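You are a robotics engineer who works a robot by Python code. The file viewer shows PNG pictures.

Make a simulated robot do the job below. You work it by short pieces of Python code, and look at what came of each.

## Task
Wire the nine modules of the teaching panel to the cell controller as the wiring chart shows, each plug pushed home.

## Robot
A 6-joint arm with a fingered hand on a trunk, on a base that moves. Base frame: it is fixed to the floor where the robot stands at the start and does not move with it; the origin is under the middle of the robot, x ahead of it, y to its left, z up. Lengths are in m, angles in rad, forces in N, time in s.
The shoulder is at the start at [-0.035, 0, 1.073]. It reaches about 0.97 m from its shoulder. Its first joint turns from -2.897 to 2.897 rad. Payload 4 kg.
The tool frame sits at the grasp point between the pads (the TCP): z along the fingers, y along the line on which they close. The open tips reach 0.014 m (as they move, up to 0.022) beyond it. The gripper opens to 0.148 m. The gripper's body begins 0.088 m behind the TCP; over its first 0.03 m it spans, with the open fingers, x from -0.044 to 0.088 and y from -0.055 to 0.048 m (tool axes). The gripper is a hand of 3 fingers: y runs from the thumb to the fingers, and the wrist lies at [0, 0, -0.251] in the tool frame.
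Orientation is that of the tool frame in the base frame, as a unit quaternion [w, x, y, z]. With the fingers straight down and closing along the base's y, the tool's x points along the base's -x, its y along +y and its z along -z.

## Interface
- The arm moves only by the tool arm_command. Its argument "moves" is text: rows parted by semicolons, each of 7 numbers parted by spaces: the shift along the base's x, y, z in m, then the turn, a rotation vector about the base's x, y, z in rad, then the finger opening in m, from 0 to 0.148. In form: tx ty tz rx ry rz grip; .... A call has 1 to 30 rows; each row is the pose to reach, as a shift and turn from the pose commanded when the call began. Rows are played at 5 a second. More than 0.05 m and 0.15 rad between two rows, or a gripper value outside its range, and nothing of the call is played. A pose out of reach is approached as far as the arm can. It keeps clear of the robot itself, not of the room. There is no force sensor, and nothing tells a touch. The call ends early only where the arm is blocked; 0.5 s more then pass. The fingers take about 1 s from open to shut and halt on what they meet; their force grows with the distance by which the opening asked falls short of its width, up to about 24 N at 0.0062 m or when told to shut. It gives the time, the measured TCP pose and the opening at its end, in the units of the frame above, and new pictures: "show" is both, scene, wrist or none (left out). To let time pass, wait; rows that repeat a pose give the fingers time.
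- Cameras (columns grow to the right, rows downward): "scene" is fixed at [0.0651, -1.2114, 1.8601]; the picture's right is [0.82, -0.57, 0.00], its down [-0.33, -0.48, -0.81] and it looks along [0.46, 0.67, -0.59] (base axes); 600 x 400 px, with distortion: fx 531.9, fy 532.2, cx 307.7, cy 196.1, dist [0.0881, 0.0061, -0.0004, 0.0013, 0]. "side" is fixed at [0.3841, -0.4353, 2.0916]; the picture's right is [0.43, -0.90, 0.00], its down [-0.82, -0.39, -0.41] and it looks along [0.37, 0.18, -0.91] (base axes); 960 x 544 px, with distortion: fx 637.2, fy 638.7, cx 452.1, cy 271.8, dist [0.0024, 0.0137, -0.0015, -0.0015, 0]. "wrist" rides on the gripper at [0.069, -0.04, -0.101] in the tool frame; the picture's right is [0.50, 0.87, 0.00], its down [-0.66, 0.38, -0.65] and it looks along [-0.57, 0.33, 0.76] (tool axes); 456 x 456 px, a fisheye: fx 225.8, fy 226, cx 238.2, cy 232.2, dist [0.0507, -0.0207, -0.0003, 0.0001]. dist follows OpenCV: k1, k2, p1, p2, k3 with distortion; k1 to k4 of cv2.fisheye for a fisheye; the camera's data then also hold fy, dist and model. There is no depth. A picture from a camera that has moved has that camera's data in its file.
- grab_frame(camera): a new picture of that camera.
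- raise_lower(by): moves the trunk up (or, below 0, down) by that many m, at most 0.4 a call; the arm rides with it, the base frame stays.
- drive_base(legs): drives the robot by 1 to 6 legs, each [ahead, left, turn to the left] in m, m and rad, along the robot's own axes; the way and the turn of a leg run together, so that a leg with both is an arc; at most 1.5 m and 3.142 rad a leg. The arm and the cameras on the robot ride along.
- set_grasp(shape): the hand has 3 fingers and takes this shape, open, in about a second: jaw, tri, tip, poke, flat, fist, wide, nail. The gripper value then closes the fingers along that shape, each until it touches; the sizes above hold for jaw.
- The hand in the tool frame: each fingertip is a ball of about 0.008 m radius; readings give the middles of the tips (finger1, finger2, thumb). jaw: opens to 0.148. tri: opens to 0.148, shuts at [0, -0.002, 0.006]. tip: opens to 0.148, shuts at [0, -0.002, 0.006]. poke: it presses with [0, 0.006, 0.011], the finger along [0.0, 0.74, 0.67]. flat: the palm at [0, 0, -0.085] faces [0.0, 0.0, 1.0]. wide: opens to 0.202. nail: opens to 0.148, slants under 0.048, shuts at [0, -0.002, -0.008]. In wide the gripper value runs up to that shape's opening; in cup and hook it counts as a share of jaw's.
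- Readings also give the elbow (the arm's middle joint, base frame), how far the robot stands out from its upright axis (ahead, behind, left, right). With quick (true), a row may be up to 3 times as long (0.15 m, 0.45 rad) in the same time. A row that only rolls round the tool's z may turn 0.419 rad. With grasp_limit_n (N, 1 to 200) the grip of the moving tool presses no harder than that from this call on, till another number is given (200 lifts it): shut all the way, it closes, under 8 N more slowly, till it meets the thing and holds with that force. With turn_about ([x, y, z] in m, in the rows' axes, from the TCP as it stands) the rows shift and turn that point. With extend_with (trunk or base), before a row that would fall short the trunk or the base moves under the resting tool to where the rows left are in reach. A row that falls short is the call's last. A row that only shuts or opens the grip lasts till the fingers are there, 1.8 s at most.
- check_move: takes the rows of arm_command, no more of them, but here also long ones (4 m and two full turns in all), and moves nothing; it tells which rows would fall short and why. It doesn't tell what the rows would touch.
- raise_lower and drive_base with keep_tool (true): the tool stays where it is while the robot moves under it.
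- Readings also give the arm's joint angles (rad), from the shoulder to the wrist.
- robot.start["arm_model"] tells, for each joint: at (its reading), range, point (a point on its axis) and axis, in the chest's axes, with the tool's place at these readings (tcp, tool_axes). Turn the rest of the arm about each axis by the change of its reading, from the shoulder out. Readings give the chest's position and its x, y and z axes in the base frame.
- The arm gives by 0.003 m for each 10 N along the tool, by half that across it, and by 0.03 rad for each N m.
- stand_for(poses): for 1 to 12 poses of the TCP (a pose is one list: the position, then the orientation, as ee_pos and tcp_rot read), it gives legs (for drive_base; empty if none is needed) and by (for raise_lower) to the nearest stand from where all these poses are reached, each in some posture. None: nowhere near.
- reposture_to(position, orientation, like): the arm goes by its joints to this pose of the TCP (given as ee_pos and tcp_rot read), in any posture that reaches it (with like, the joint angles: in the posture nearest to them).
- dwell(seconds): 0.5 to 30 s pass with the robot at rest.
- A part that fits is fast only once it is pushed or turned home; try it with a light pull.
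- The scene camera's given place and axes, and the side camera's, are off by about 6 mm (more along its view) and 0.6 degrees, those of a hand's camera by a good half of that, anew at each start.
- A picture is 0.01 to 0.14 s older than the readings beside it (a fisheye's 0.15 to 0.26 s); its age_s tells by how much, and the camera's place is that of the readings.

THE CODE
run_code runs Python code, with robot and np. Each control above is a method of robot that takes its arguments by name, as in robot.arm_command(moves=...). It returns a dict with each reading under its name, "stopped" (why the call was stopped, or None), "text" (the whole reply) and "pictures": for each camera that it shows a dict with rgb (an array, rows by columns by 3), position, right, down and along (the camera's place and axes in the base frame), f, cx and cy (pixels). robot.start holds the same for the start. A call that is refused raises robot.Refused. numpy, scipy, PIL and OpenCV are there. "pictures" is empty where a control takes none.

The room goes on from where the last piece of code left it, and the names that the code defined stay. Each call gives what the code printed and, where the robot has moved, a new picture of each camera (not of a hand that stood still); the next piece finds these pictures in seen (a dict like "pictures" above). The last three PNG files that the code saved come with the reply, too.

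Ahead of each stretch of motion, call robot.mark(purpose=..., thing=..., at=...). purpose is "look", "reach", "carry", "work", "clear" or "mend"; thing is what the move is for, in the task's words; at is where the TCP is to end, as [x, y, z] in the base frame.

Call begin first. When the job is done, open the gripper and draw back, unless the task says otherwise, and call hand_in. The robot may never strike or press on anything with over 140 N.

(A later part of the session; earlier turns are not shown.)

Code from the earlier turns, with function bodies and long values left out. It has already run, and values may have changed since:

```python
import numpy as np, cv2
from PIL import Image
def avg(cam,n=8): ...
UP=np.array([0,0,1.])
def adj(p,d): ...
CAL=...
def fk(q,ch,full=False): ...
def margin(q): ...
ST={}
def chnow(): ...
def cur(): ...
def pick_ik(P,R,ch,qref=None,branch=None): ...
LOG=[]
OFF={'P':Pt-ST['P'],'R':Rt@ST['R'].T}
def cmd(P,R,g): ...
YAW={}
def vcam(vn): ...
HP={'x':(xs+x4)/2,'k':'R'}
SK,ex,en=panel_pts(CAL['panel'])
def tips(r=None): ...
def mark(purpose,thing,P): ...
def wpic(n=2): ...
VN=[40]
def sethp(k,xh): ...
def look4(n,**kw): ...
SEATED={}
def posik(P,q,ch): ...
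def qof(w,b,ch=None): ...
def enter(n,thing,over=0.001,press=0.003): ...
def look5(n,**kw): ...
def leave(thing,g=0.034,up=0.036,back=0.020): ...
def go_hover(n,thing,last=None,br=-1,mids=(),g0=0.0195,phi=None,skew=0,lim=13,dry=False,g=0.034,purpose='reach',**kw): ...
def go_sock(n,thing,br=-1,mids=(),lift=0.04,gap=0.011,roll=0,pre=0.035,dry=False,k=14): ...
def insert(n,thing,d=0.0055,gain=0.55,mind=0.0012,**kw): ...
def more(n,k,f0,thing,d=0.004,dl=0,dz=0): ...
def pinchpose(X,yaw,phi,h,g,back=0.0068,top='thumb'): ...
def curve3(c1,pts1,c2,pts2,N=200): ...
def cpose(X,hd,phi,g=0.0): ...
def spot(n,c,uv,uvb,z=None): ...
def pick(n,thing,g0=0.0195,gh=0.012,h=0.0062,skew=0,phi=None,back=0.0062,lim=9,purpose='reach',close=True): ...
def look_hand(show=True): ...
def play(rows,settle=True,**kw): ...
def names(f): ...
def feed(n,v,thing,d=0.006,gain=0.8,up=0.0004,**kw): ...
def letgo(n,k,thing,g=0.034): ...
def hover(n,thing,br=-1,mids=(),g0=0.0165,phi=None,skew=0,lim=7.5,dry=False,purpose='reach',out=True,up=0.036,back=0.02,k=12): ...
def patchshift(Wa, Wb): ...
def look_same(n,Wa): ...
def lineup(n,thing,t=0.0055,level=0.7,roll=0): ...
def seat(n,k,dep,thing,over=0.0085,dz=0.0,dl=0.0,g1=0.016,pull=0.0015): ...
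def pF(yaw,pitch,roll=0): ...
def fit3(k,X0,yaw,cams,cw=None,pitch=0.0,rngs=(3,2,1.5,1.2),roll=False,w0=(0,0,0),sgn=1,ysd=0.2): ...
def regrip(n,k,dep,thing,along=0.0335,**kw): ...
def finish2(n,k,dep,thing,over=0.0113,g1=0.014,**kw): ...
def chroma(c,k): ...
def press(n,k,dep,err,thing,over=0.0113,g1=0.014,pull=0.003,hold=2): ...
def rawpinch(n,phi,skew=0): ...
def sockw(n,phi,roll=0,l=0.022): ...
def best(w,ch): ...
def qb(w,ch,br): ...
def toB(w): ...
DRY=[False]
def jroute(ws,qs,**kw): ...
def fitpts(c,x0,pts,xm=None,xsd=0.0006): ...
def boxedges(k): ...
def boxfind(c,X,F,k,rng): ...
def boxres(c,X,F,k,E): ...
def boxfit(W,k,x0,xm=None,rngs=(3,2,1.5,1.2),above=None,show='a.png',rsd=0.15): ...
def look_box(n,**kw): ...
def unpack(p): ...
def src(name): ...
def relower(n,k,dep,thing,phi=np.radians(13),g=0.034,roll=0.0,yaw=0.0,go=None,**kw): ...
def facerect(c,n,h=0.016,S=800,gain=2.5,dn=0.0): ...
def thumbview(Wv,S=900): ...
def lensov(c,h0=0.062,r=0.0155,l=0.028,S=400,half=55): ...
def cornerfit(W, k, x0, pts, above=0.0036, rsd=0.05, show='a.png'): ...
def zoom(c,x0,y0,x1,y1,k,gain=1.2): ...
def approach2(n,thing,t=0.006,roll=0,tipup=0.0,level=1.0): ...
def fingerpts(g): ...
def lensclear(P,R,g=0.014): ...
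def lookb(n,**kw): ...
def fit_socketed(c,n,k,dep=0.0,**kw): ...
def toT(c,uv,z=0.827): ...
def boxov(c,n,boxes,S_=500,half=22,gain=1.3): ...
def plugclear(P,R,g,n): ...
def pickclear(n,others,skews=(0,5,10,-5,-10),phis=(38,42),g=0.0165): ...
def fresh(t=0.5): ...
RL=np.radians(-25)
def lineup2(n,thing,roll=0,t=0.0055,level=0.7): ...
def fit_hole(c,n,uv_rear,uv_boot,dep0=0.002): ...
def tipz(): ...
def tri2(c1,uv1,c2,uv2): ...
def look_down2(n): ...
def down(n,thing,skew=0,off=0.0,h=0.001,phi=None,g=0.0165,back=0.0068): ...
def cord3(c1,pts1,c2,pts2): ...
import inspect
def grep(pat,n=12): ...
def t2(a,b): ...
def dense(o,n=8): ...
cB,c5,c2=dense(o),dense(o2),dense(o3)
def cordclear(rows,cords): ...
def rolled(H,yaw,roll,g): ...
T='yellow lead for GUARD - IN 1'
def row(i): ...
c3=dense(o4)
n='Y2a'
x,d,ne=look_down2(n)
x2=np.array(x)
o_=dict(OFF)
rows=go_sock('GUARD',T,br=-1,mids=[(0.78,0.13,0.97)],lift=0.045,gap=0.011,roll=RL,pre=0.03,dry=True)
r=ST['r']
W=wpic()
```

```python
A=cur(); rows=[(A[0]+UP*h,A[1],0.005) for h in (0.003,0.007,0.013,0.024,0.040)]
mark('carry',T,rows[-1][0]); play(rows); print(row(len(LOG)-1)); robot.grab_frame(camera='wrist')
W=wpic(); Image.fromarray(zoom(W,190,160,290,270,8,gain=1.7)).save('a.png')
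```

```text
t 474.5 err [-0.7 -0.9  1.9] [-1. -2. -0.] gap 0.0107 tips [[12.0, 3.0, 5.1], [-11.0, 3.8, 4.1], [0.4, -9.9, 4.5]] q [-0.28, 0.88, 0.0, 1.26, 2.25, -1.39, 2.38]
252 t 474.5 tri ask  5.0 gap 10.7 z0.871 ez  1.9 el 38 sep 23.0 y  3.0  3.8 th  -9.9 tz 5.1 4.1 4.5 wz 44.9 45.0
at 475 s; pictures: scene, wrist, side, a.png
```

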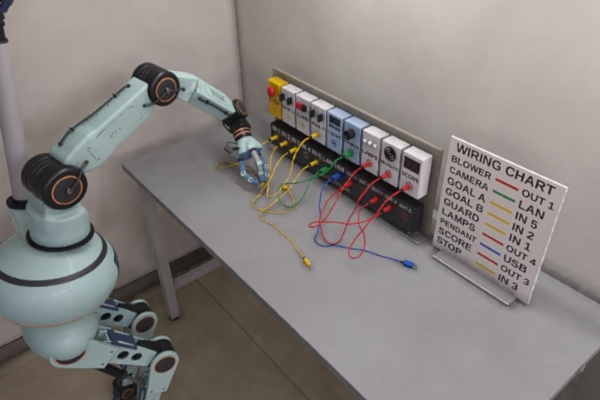

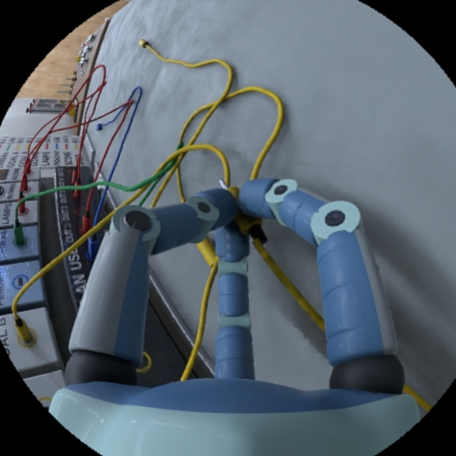

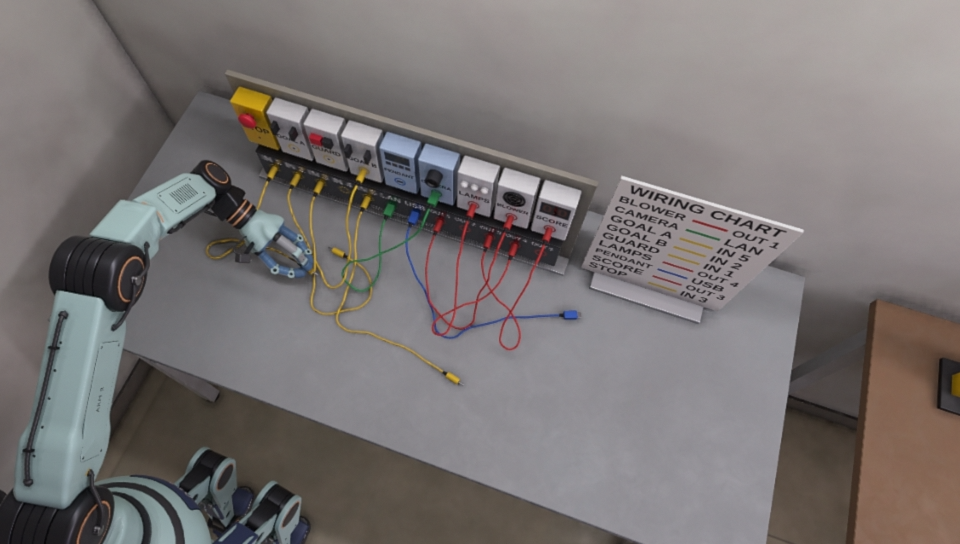

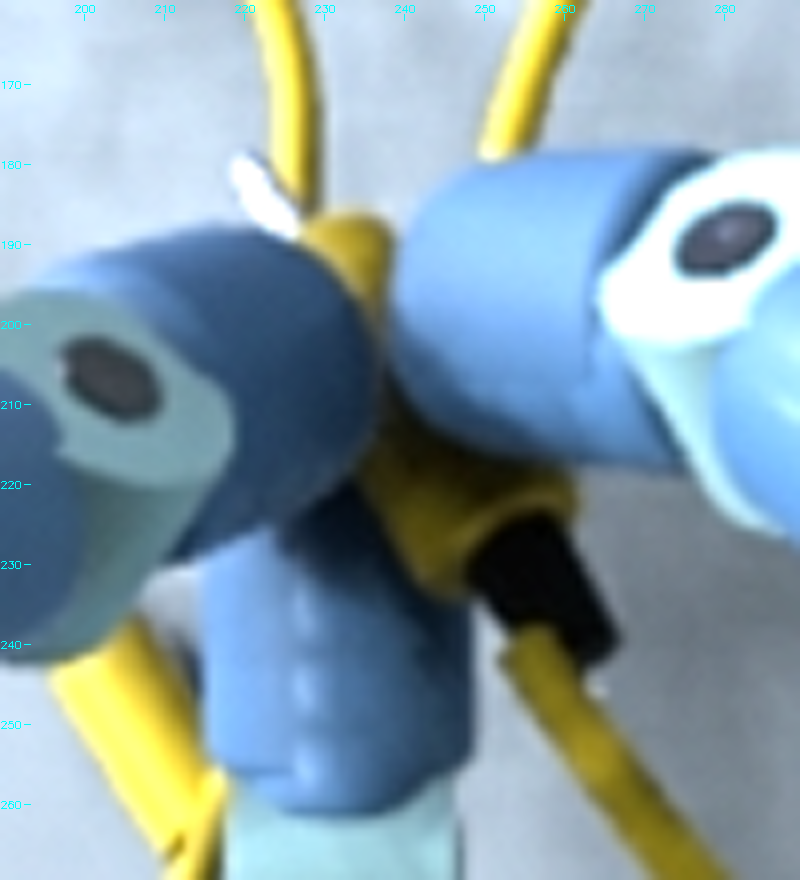

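```python
x2=np.array(HP['x']); x2[:3]=[0,0.0025,0.011]; sethp('Y',x2)
go_sock('GUARD',T,br=-1,mids=[(0.78,0.13,0.97)],lift=0.01,gap=0.011,roll=RL,pre=0.03); fresh(); print(ST['r']['finger_gap'],tips(ST['r'])); e=look4('GUARD'); print(e)
```

```text
rows 16 clear [0.045 0.026 0.52  0.29 ] margin 0.61 min|q6| 0.28 end q [-0.07  0.43  0.    1.72  1.01 -0.28  1.76]
elev [38, 37, 36, 35, 35, 34, 34, 34, 34, 34, 33, 33, 33, 34, 34, 34]
t 478.1 err [-1.  -1.1 -0.8] [ 2.  3. -3.] gap 0.0116 tips [[12.2, 3.4, 4.1], [-11.0, 3.8, 4.1], [0.1, -7.0, 2.9]] q [-0.07, 0.43, 0.0, 1.73, 1.02, -0.28, 1.76]
0.011 [[11.5, 3.2, 5.2], [-11.0, 3.8, 4.1], [0.1, -7.0, 2.9]]
true-cmd mm [-2.2 -1.3  0.3] mrad [0.5 6.  4.9]
centre [ 0.6  3.  11.2] pitch/yaw/roll [35.8 -1.8  0. ] sd [0.4 0.4 0.7 2.2 1.2 0.1] pinch [0.4 6.3 6.5] tip [  1.4 -12.8  33. ] n [18, 0, 28] med 0.15
tip: gap 13.17 right 4.30 up -2.41 mm | axis right 2.1 up -1.3 roll -24.9 deg
tips mid rel. plug: along -5.6 left 0.2 above 3.4
[ 0.0132  0.0043 -0.0024]
at 479 s; pictures: scene, wrist, side, a.png
```

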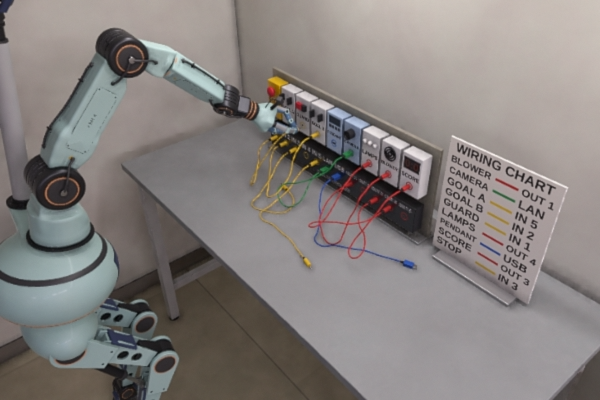

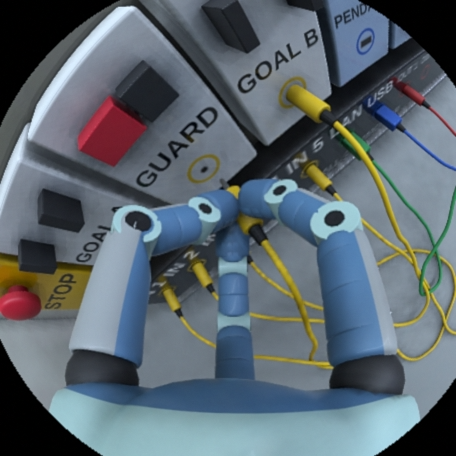

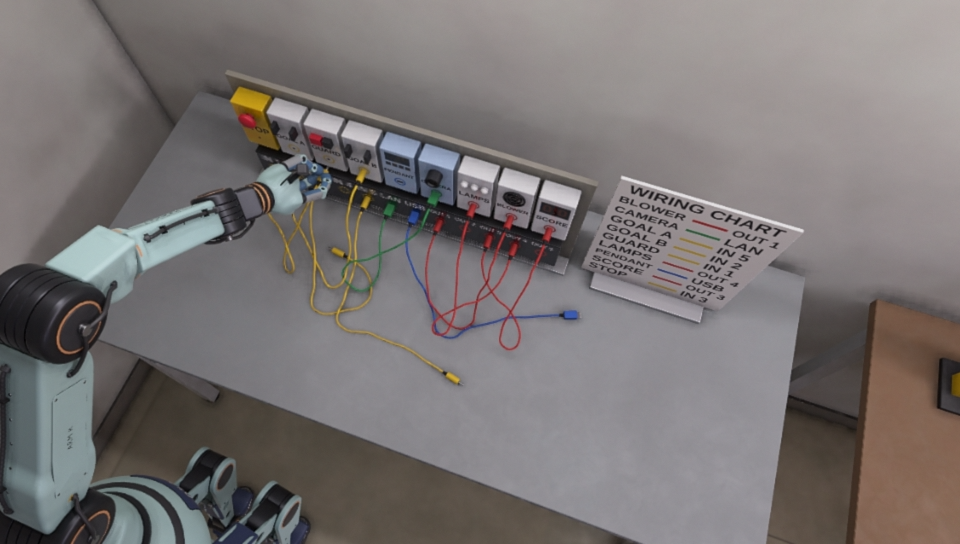

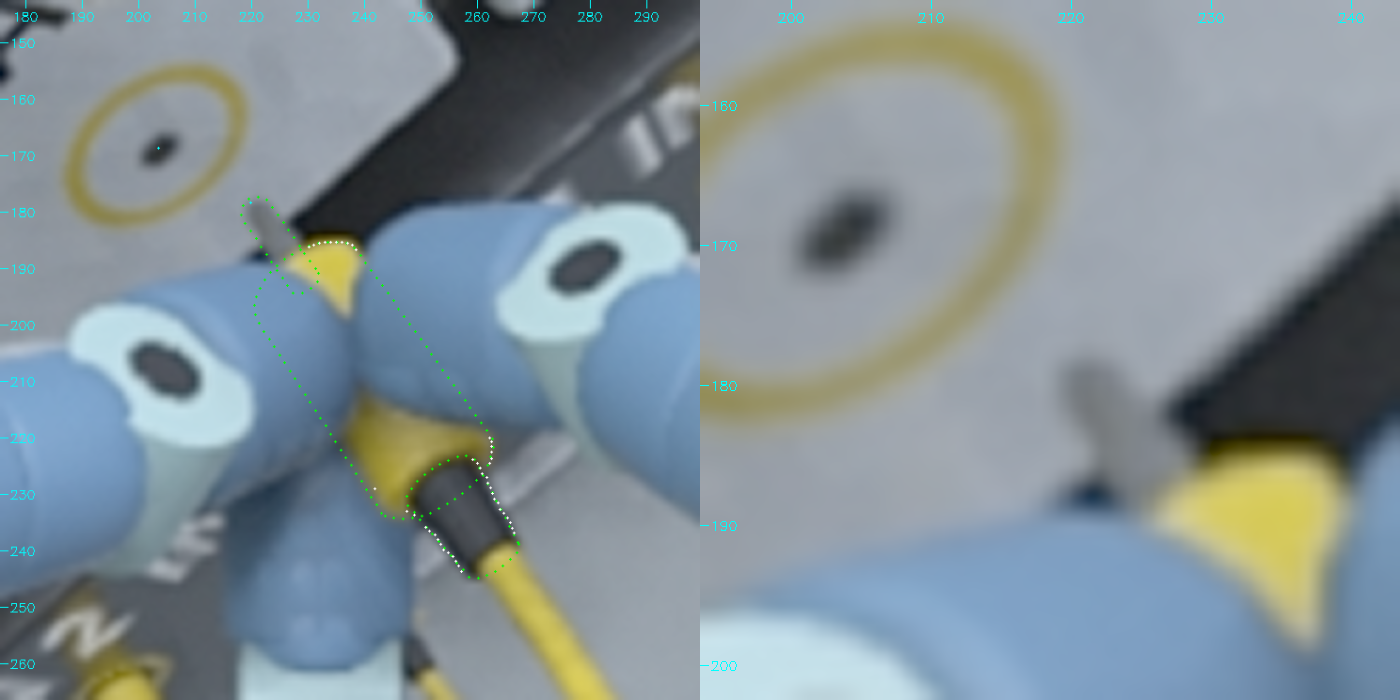

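```python
a=lineup2('GUARD',T,RL); print(a)
if a<0.002:
    enter('GUARD',T,over=0.0005,press=0.0035); e,v=look5('GUARD')
```

```text
t 479.9 err [-1.2 -1.   0.3] [-3.  3.  1.] gap 0.0116 tips [[12.5, 2.9, 4.5], [-10.3, 3.4, 5.4], [0.1, -7.0, 2.9]] q [-0.06, 0.44, 0.0, 1.71, 0.94, -0.26, 1.81]
true-cmd mm [-2.3 -2.1  0.6] mrad [-1.   5.4  2.4]
plug shift px (np.float64(0.4), np.float64(0.6), 0.844)
tip: gap 3.55 right 1.57 up 4.60 mm | axis right 0.8 up -0.4 roll -25.1 deg
along ray 6.0 across [ 0.2 -0.8 -0.1]
0.0007754888417958504
along ray 6.0 across [ 0.2 -0.8 -0.1]
t 481.5 err [-2.  -0.6 -1.2] [-1. -0. -1.] gap 0.0112 tips [[10.9, 4.8, 4.8], [-11.6, 4.0, 4.7], [0.4, -6.5, 2.8]] q [-0.07, 0.46, 0.0, 1.68, 0.96, -0.26, 1.8]
true-cmd mm [-3.7 -2.  -0.2] mrad [-0.8  5.1  0.9]
centre [ 0.5  3.4 10.5] pitch/yaw/roll [40.8 -4.2  0. ] sd [0.4 0.3 0.7 1.4 0.9 0.1] pinch [0.1 7.1 6.2] tip [  2.5 -14.2  30.9] n [21, 0, 37] med 0.16
tip: gap -1.53 right -0.27 up 1.78 mm | axis right 1.0 up 5.2 roll -25.0 deg
tips mid rel. plug: along -5.1 left 0.5 above 3.0
GUARD depth 1.94 (sd 0.45) shoulder gap 11.06 | axis right 1.5 up 3.9 | off -0.01 0.11 | n 62 med 0.22
load 1.4
at 482 s; pictures: scene, wrist, side, b.png, a.png
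```

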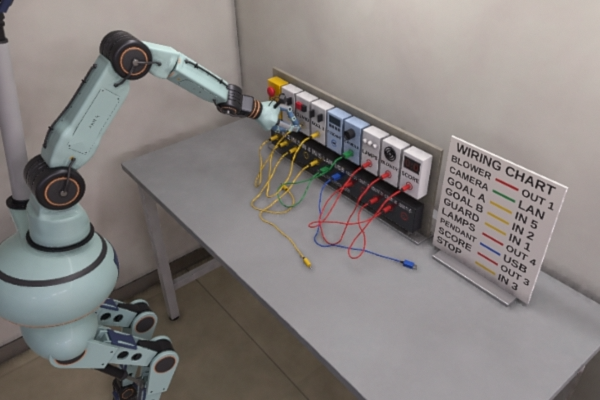

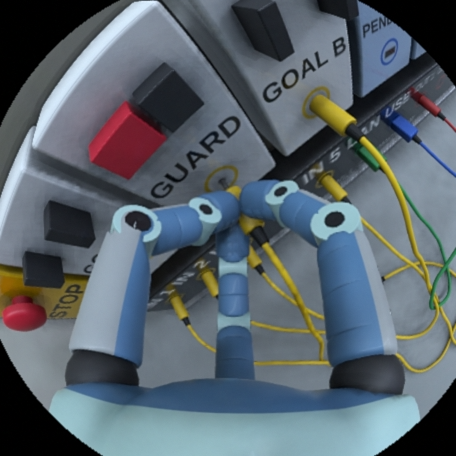

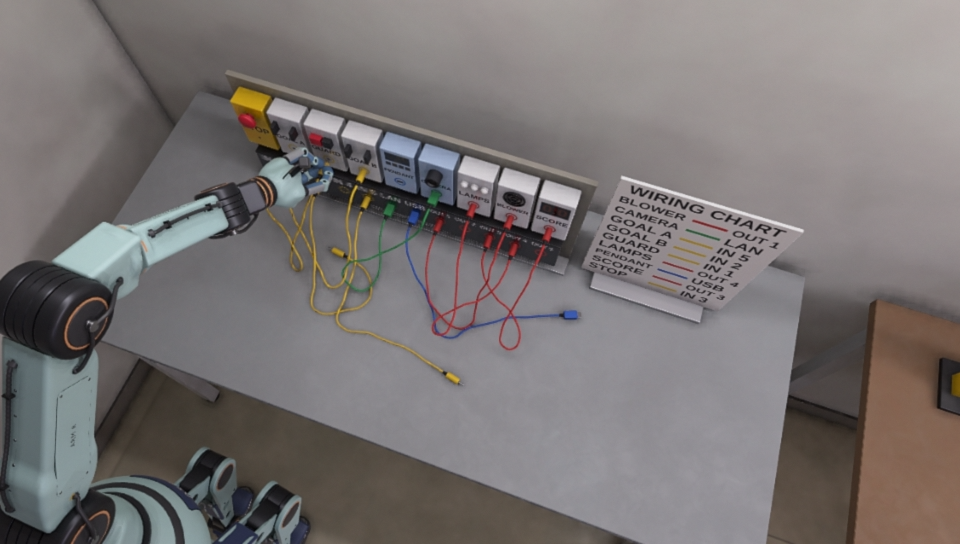

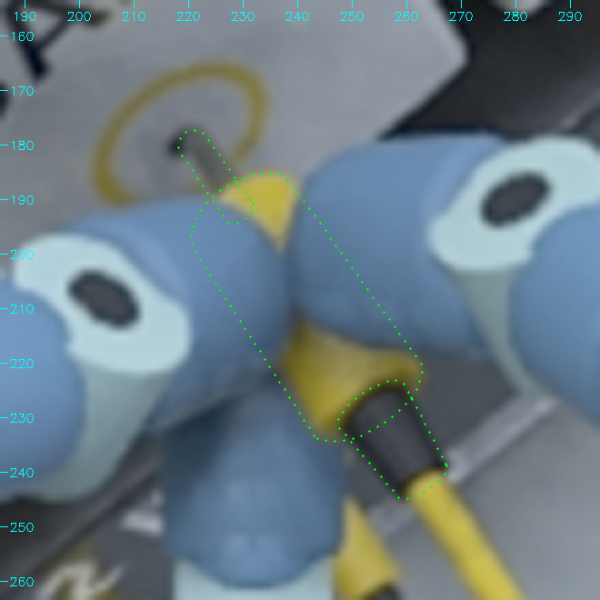

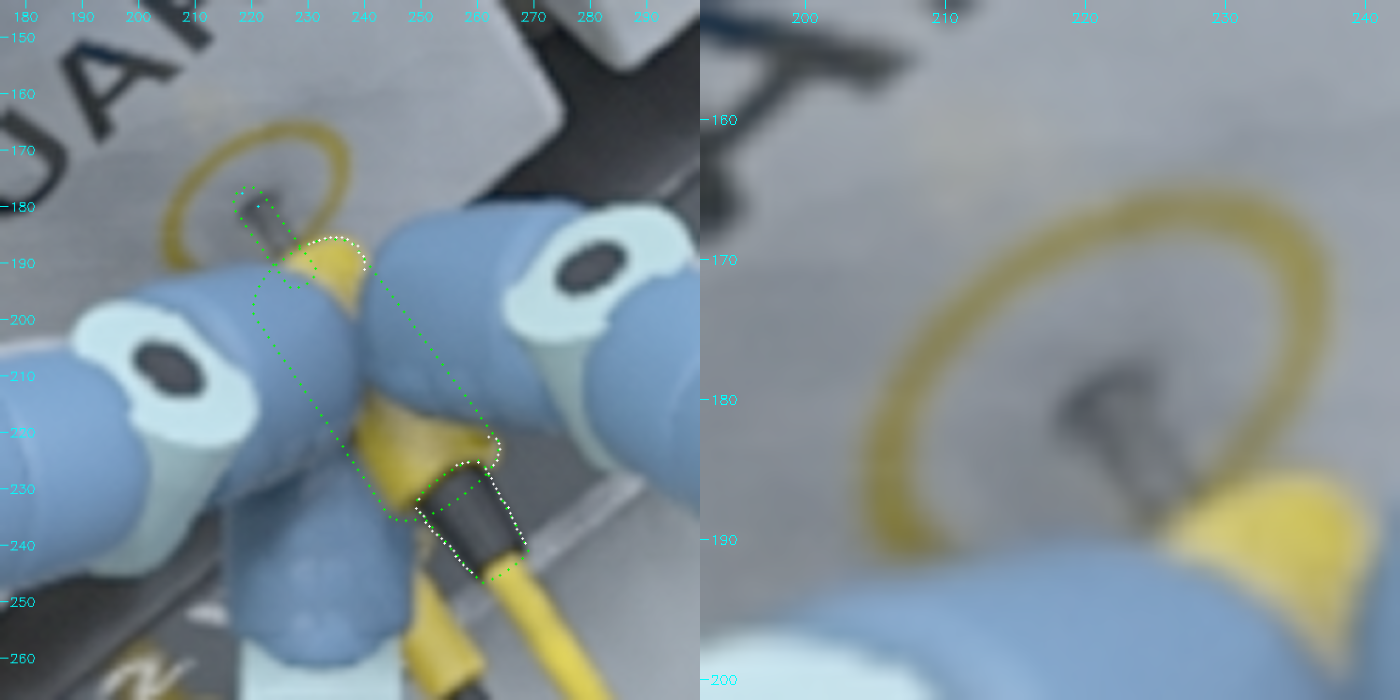

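```python
feed('GUARD',v,T,d=0.007,gain=0.55,grasp_limit_n=9); e,v=look5('GUARD')
```

```text
t 482.6 err [-4.3 -1.1  0.9] [-3.  1. -2.] gap 0.0111 tips [[10.6, 4.1, 3.8], [-10.5, 4.7, 3.7], [0.0, -4.8, 1.8]] q [-0.07, 0.48, 0.0, 1.66, 1.01, -0.26, 1.74]
true-cmd mm [-5.  -1.7 -0.4] mrad [-4.   5.  -0.8]
centre [ 0.7  5.1 10.2] pitch/yaw/roll [38.  -3.2  0. ] sd [0.4 0.4 0.8 2.  1.  0.1] pinch [0.3 8.6 5.7] tip [  2.2 -11.5  31.5] n [17, 0, 38] med 0.18
tip: gap -6.10 right 0.57 up 0.51 mm | axis right 1.3 up 2.1 roll -25.2 deg
tips mid rel. plug: along -4.7 left 0.3 above 4.5
GUARD depth 6.22 (sd 0.47) shoulder gap 6.78 | axis right 0.9 up 2.2 | off 0.10 0.09 | n 60 med 0.23
load 2.7
at 483 s; pictures: scene, wrist, side, a.png
```

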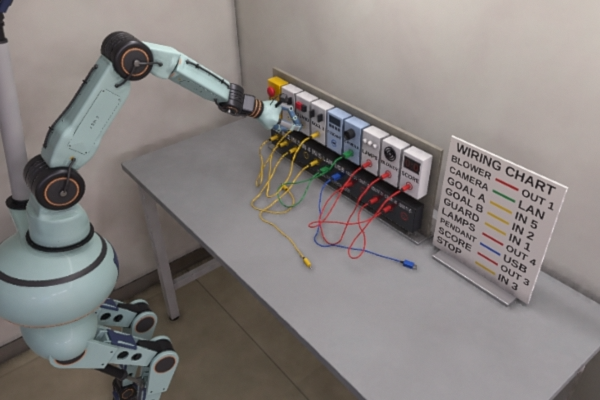

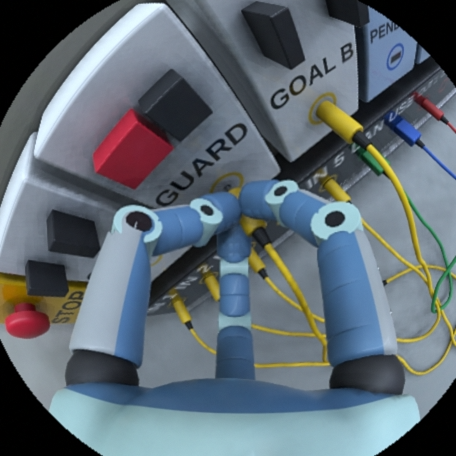

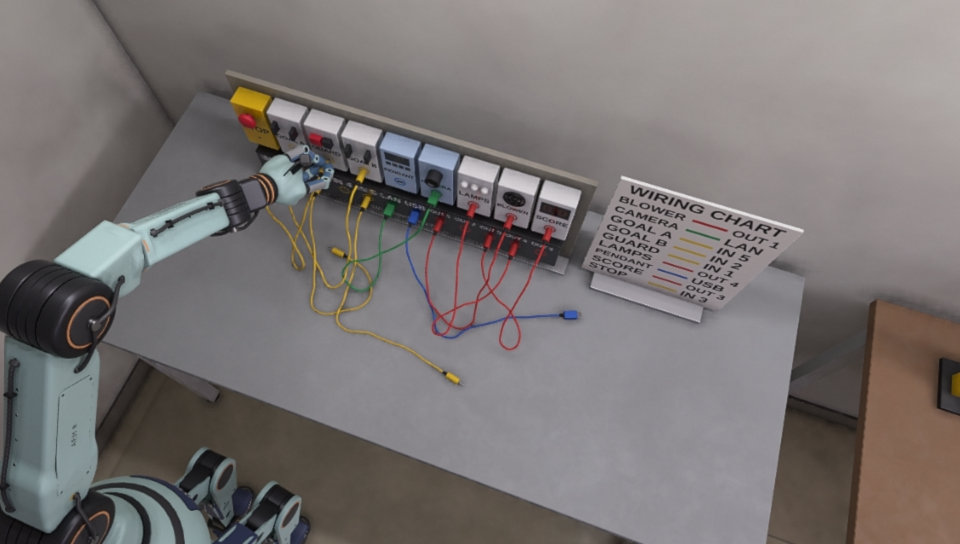

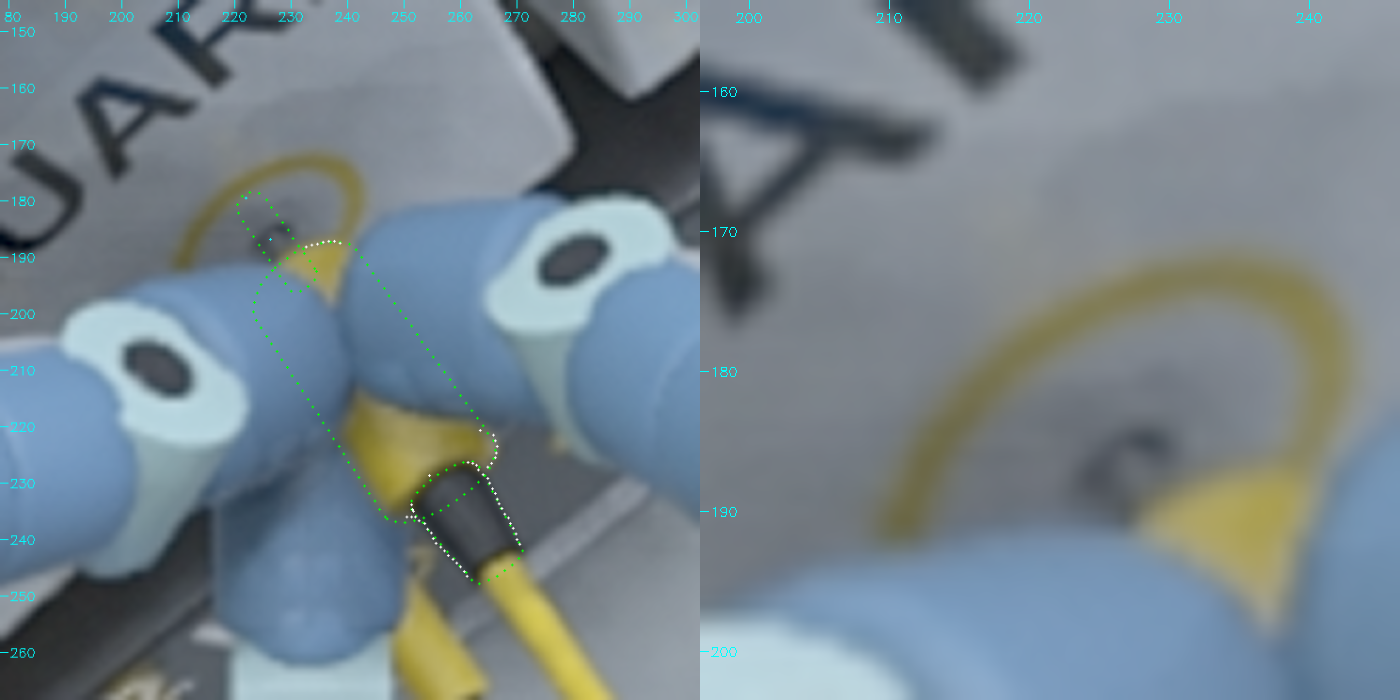

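```python
res=finish2('GUARD','Y',0.0062,T,roll=RL,go=0.018); print(res)
```

```text
adjust 0
rows 4 clear table/panel/chart/wall [0.141 0.006 0.507 0.45 ]
 margin 0.28 max dq [0.02 0.03 0.   0.08 0.54 0.16 0.53] end q [ 0.02  0.54  0.    1.9  -0.04 -0.83  2.72]
t 484.2 err [-2.5  0.  -0.3] [ 2.  3. -1.] gap 0.0328 tips [[19.9, 12.3, 5.7], [-20.0, 12.3, 6.1], [-0.1, -22.7, 6.6]] q [0.02, 0.53, 0.0, 1.91, -0.04, -0.83, 2.72]
true-cmd mm [-0.7 -2.2 -0.5] mrad [ 1.1 12.3 -9. ]
GUARD depth 7.14 (sd 0.54) shoulder gap 5.86 | axis right -0.6 up 6.5 | off -0.15 0.04 | n 112 med 0.25
   in hand [-2.  -2.9 23.9] [20.  -2.  24.8]
chuck off axis right/up [1.  0.1] behind shoulder 33.9
t 487.0 err [-8.1 -1.7  0.2] [ 0.  4. -5.] gap 0.0091 tips [[9.6, 6.5, 5.4], [-8.7, 6.0, 3.9], [-0.1, -10.2, 5.6]] q [0.02, 0.55, 0.0, 1.86, -0.03, -0.8, 2.72]
true-cmd mm [-8.8 -2.5  0.4] mrad [ 1.1  4.9 -2.6]
GUARD depth 13.20 (sd 0.56) shoulder gap -0.20 | axis right -0.9 up 1.9 | off -0.06 0.00 | n 34 med 0.16
   in hand [-0.1 -2.  20.4] [15.4  0.1 24.9]
load mm: camera 8.1 readings 5.8
t 487.9 err [ 1.   0.3 -0.4] [-2.  0. -2.] gap 0.0075 tips [[10.5, 5.6, 6.2], [-8.3, 5.1, 4.1], [-0.1, -10.3, 6.0]] q [0.02, 0.54, 0.0, 1.88, -0.03, -0.81, 2.71]
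true-cmd mm [ 0.2 -1.6 -0.2] mrad [ 0.9  3.3 -3.3]
GUARD depth 13.21 (sd 0.58) shoulder gap -0.21 | axis right 0.1 up 2.0 | off 0.01 -0.03 | n 33 med 0.19
   in hand [-0.1 -3.  22.3] [15.  -0.8 24.9]
pull mm 0.9
(array([ 0.0132,  0.0013,  0.0347,  0.    , -0.    ]), np.float64(-0.0009107150697469786))
at 488 s; pictures: scene, wrist, side, b.png, a.png
```

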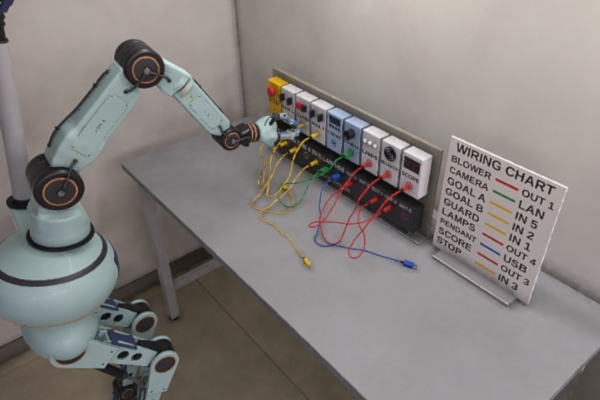

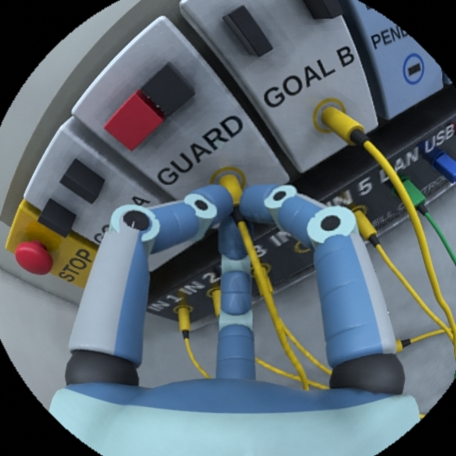

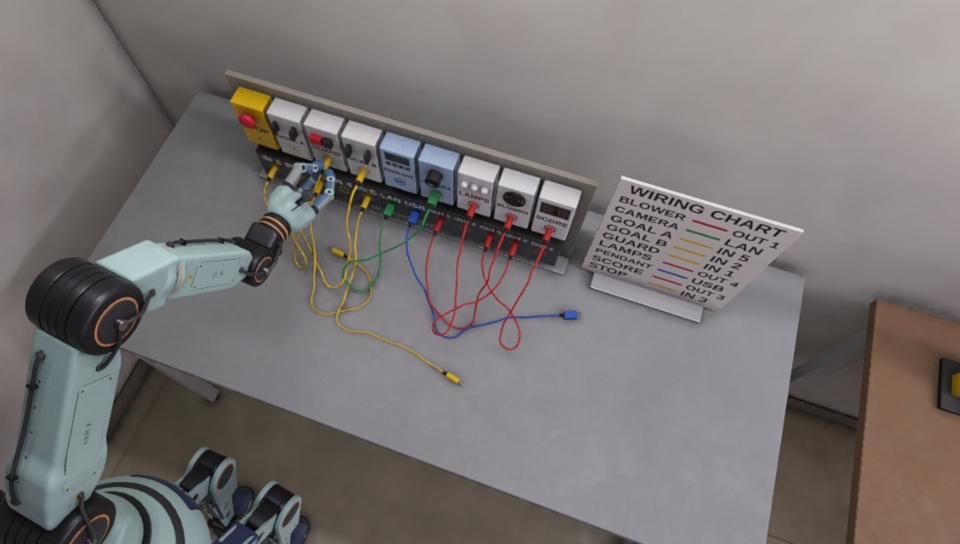

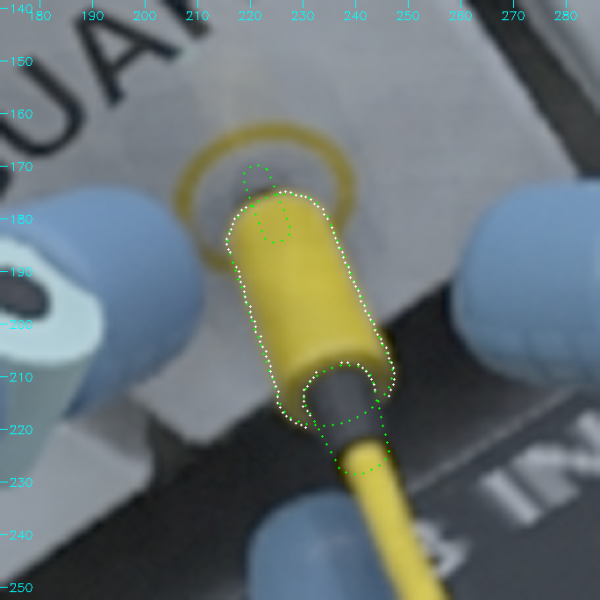

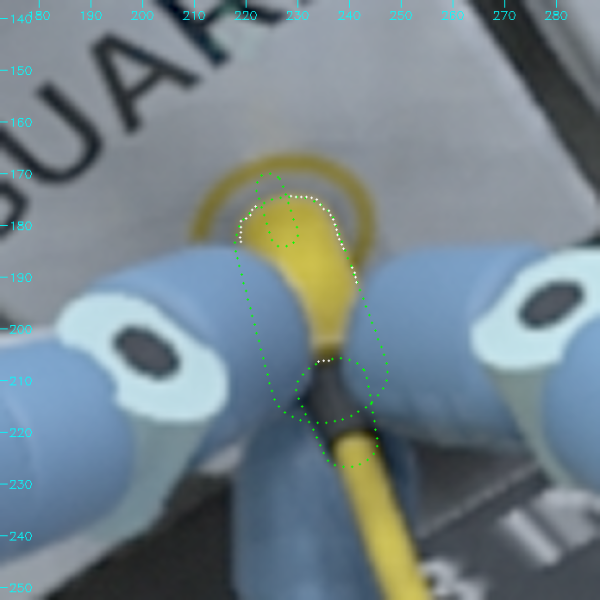

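```python
v=letgo('GUARD','Y',T,g=0.03); SEATED['GUARD']='Y'
S=adj(avg('side',8),CAL['S']); C=adj(avg('scene',8),CAL['C'])
Image.fromarray(zoom(S,270,190,410,345,6)).save('b.png'); Image.fromarray(zoom(C,240,125,335,230,9)).save('c.png')
```

```text
t 488.7 err [-0.5  0.4 -0.7] [-1.  3. -0.] gap 0.0309 tips [[20.6, 11.6, 6.5], [-20.5, 12.0, 5.9], [-0.2, -23.1, 6.3]] q [0.02, 0.54, 0.0, 1.88, -0.03, -0.81, 2.72]
true-cmd mm [-1.9 -1.4 -0.6] mrad [0.6 3.2 0.1]
GUARD depth 13.45 (sd 0.52) shoulder gap -0.45 | axis right 0.5 up 2.3 | off -0.16 -0.25 | n 108 med 0.31
   in hand [ 0.3 -3.3 23.6] [15.  -1.5 24.9]
GOALB depth 13.43 (sd 0.44) shoulder gap -0.43 | axis right -0.7 up 1.5 | off 0.04 -0.02 | n 128 med 0.10
at 489 s; pictures: scene, wrist, side, a.png, b.png, c.png
```

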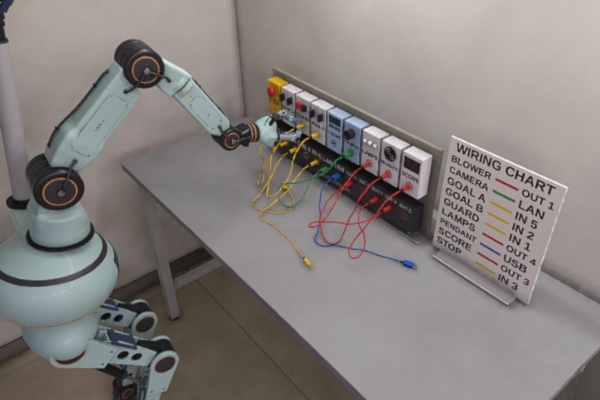

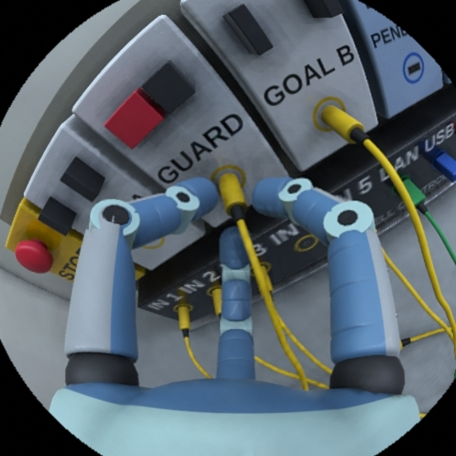

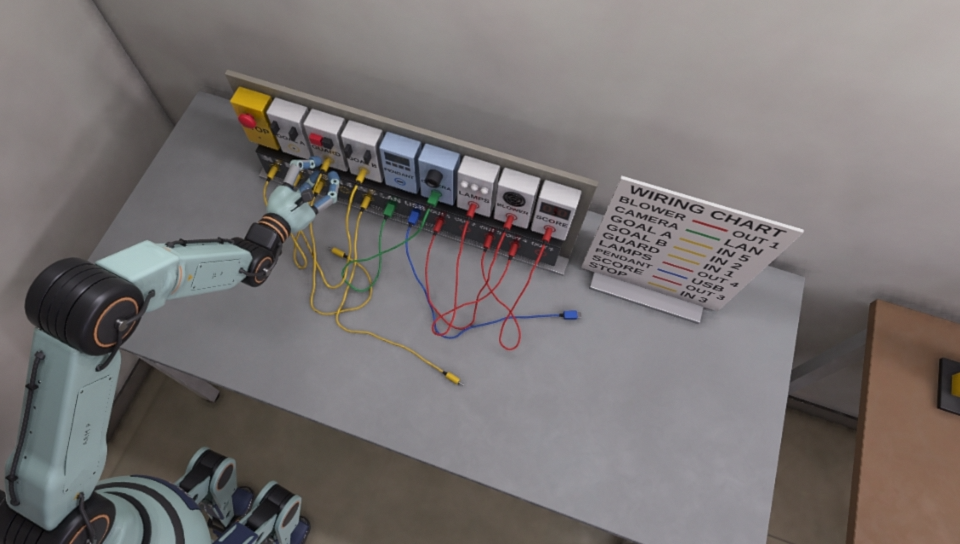

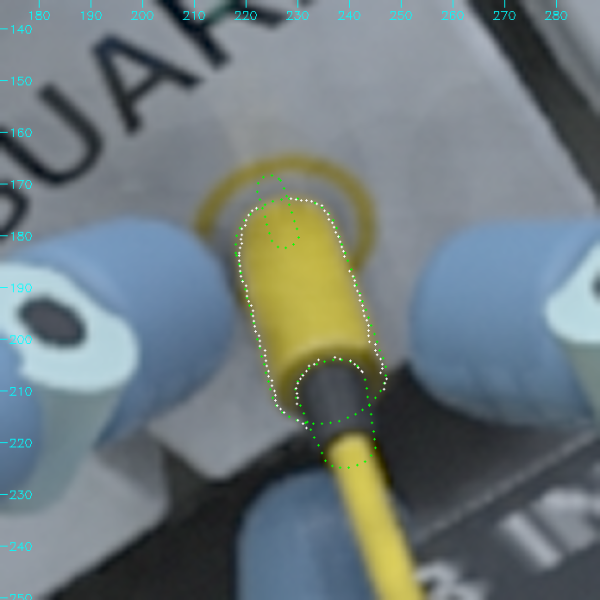

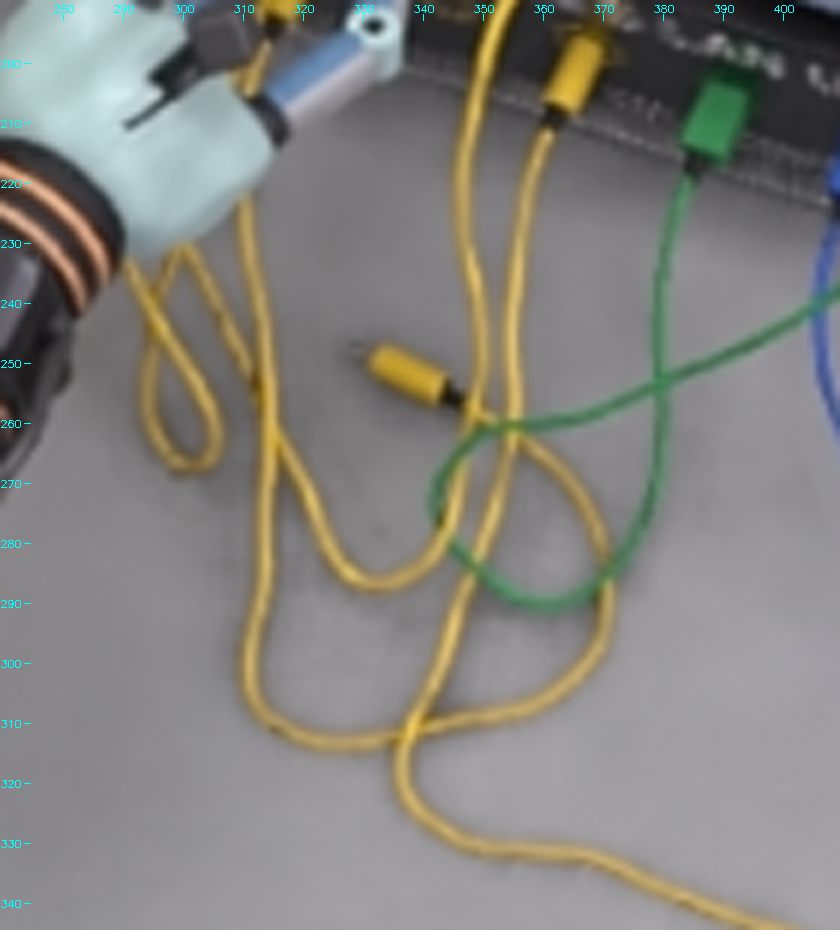

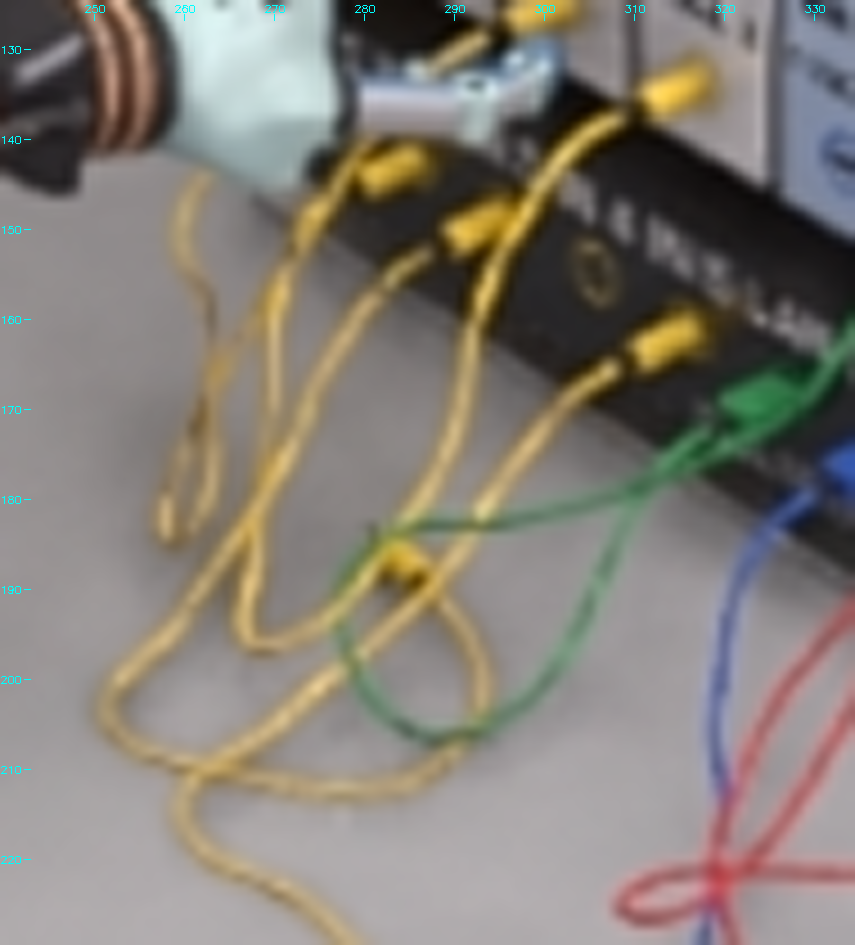

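```python
W=vcam('W%d'%VN[0])
o3n=cord3(S,[(310.5,225),(313,243),(314.5,262),(314,280),(312,293),(311,302)],C,[(286,153),(280,159),(274,171),(268,182),(262,190),(256,197),(251.5,202)])
o1n=cord3(S,[(301,232),(307,245),(316,262),(322,275),(327,284),(333,286.5),(340,284),(345,274),(348,261),(350,247),(347,228),(347,212),(351,196)],C,[(270,160),(270,172),(268,184),(266.5,193),(269,196.5),(275,193),(281,187),(287,178),(291,168),(293,158),(297,148),(303,140),(308,137)])
oG=cord3(W,[(243,222),(250,240),(262,275),(275,312),(288,350),(300,378),(306,388)],C,[(294,129),(288,132),(280,140),(274,148),(269,158),(264,166),(261,174),(258,181)])
oL=cord3(S,[(291,234),(297,244),(303,253),(306,262),(301,268),(295,263),(294,253),(297,238)],C,[(261,146),(260,152),(263,158),(263,168),(263,177),(259,185),(257.5,182),(261,173),(264,165),(268,159)])
o4n=cord3(S,[(361,211),(357,225),(355,245),(354,265),(349,284),(343,300),(338,311),(336.5,318),(340,326),(349,330.5),(368,332.5),(390,341)],C,[(307,165.5),(301,170),(295,179),(290,187),(283,195),(273,203),(263,210),(259.5,214),(262,220),(272,224),(280,231),(289,239)])
oGr=cord3(S,[(384,220),(380,238),(380,258),(377,276),(371,285),(362,290.5),(352,286),(344,279),(341.5,272),(345,264),(352,260.5),(368,257.5),(390,248),(408,239)],C,[(317,173),(311,179),(306,190),(300,201),(293,206),(286,206.5),(280,202),(277,195),(279,187),(285,183),(296,182.5),(308,179.5),(320,175),(330,168)])
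for nm,o_ in (('Y3',o3n),('Y1',o1n),('GUARD',oG),('Y2loop',oL),('Y4',o4n),('green',oGr)): print(nm); print(o_)
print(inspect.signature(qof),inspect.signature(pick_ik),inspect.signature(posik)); src('qof')
```

```text
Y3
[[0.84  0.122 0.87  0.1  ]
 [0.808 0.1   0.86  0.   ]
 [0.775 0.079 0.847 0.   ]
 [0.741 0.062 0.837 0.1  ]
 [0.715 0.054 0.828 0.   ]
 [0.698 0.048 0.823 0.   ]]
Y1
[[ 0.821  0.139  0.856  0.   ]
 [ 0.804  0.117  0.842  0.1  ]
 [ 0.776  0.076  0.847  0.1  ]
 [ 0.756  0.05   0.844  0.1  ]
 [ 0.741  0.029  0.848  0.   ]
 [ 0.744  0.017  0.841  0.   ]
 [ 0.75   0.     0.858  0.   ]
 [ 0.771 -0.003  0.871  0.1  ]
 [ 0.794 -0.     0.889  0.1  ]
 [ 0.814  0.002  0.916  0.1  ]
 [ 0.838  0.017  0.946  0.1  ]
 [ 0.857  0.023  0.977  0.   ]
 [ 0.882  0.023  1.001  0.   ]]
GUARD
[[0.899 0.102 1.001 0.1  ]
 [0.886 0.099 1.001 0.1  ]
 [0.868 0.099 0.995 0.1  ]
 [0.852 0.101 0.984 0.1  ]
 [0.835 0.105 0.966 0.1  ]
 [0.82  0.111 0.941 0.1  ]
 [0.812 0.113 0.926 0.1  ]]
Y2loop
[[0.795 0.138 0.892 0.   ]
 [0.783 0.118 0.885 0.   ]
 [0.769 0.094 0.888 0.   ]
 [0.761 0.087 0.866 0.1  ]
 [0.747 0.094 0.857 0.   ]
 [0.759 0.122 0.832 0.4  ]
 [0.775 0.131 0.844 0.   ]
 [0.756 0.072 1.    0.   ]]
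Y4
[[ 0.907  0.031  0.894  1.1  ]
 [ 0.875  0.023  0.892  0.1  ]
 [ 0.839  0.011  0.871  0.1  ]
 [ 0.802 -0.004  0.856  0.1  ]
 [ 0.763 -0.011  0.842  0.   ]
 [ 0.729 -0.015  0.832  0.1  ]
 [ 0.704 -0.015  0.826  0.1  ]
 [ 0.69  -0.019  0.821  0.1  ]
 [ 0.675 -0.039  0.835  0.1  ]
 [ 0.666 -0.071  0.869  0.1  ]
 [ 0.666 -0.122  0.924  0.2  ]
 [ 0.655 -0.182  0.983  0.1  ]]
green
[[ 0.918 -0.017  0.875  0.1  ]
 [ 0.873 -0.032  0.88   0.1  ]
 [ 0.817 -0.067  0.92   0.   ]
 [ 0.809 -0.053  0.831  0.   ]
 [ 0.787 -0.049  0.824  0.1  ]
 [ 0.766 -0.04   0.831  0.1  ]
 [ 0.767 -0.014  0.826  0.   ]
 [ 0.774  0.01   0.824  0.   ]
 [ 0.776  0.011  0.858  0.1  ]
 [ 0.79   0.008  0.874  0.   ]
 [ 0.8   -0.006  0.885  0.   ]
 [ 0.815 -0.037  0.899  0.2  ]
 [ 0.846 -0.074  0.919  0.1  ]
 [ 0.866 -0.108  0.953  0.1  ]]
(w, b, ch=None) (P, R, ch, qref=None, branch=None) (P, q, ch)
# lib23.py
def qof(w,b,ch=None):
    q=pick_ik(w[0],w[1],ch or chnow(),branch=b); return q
at 489 s; pictures: none, as the robot has not moved
```

```python
T='yellow lead for STOP - IN 3'
cG=dense(np.vstack([oG[:,:3],oL[:7,:3]])); c1=dense(o1n); cGr=dense(oGr[7:]); c3=dense(o3n)
def vertR(th):
    t=np.array([np.cos(th),np.sin(th),0]); y=-t; z=-UP; return np.array([np.cross(y,z),y,z]).T
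OFF['P']=np.array([0,0,0.001]); OFF['R']=np.eye(3)
Rv=vertR(np.radians(52)); g=0.020
H=cmd(np.array([0.733,0.059,0.868]),Rv,g); H1=cmd(np.array([0.733,0.059,0.925]),Rv,g)
A=cur(); O=(A[0]-en*0.035+UP*0.02,A[1],A[2]); ch=chnow()
qs=[qof(A,-1),qof(O,-1)]; q1=qof(H1,1); P=np.array([0.77,0.075,1.005]); q=posik(P,qs[1]+(q1-qs[1])*0.6,ch)
ws=[A,O,(P,fk(q,ch)[1],0.024),H1,H]; qs+=[q,q1,qof(H,1)]; print(np.round(qs,2))
rows=jroute(ws,qs,k=12); print(cordclear(rows,[cG,c1,cGr]).T); print([tuple(np.round(r_[0],3).tolist()) for r_ in rows])
for P in [(0.66,0.035,0.87),(0.61,0.10,0.87),(0.60,0.20,0.87),(0.62,0.27,0.87)]:
    q=qof((np.array(P),Rv,0),1); print(P,np.round(q,2),round(margin(q),2))
```

```text
[[ 0.02  0.54  0.    1.88 -0.03 -0.81  2.72]
 [ 0.03  0.44  0.    2.   -0.05 -0.84  2.72]
 [ 0.06  0.2   0.    1.91 -0.01  0.24  2.36]
 [ 0.1   0.5   0.    1.51  0.02  0.96  2.12]
 [ 0.1   0.58  0.    1.55  0.02  0.84  2.12]]
crossing at row 7 q6 -0.049 -> 0.143 q5,q7 [-0.01  2.45]
rows 16 clear [0.033 0.028 0.505 0.48 ] margin 0.28 min|q6| 0.01 end q [0.1  0.58 0.   1.55 0.02 0.84 2.12]
[[109 133 143 149 153 155 156 155 145 127 107  87  67  46  39  37]
 [  8   7   8  13  23  34  43  52  55  55  55  52  39  24  11   5]
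 [110 133 144 150 154 157 158 156 146 126 106  84  62  34  23  19]
 [ 32  48  51  52  55  59  65  74  78  76  74  71  67  42  18   7]
 [199 214 223 230 234 237 239 237 228 210 190 169 146 113  91  80]
 [138 143 145 147 142 136 131 127 119 105  92  80  70  53  40  33]]
[(0.89, 0.104, 1.012), (0.866, 0.101, 1.023), (0.85, 0.097, 1.022), (0.837, 0.093, 1.019), (0.823, 0.09, 1.016), (0.81, 0.086, 1.013), (0.796, 0.082, 1.01), (0.779, 0.077, 1.007), (0.767, 0.074, 0.998), (0.759, 0.07, 0.982), (0.752, 0.067, 0.966), (0.745, 0.064, 0.95), (0.738, 0.061, 0.934), (0.733, 0.059, 0.904), (0.733, 0.059, 0.879), (0.733, 0.059, 0.867)]
(0.66, 0.035, 0.87) [0.16 0.44 0.   1.83 0.04 0.71 2.04] 0.74
(0.61, 0.1, 0.87) [0.03 0.33 0.   2.03 0.01 0.61 2.19] 0.53
(0.6, 0.2, 0.87) [-0.2   0.33  0.    2.04 -0.06  0.61  2.48] 0.52
(0.62, 0.27, 0.87) [-0.34  0.41  0.    1.91 -0.09  0.67  2.64] 0.36
at 489 s; pictures: scene, wrist, side
```

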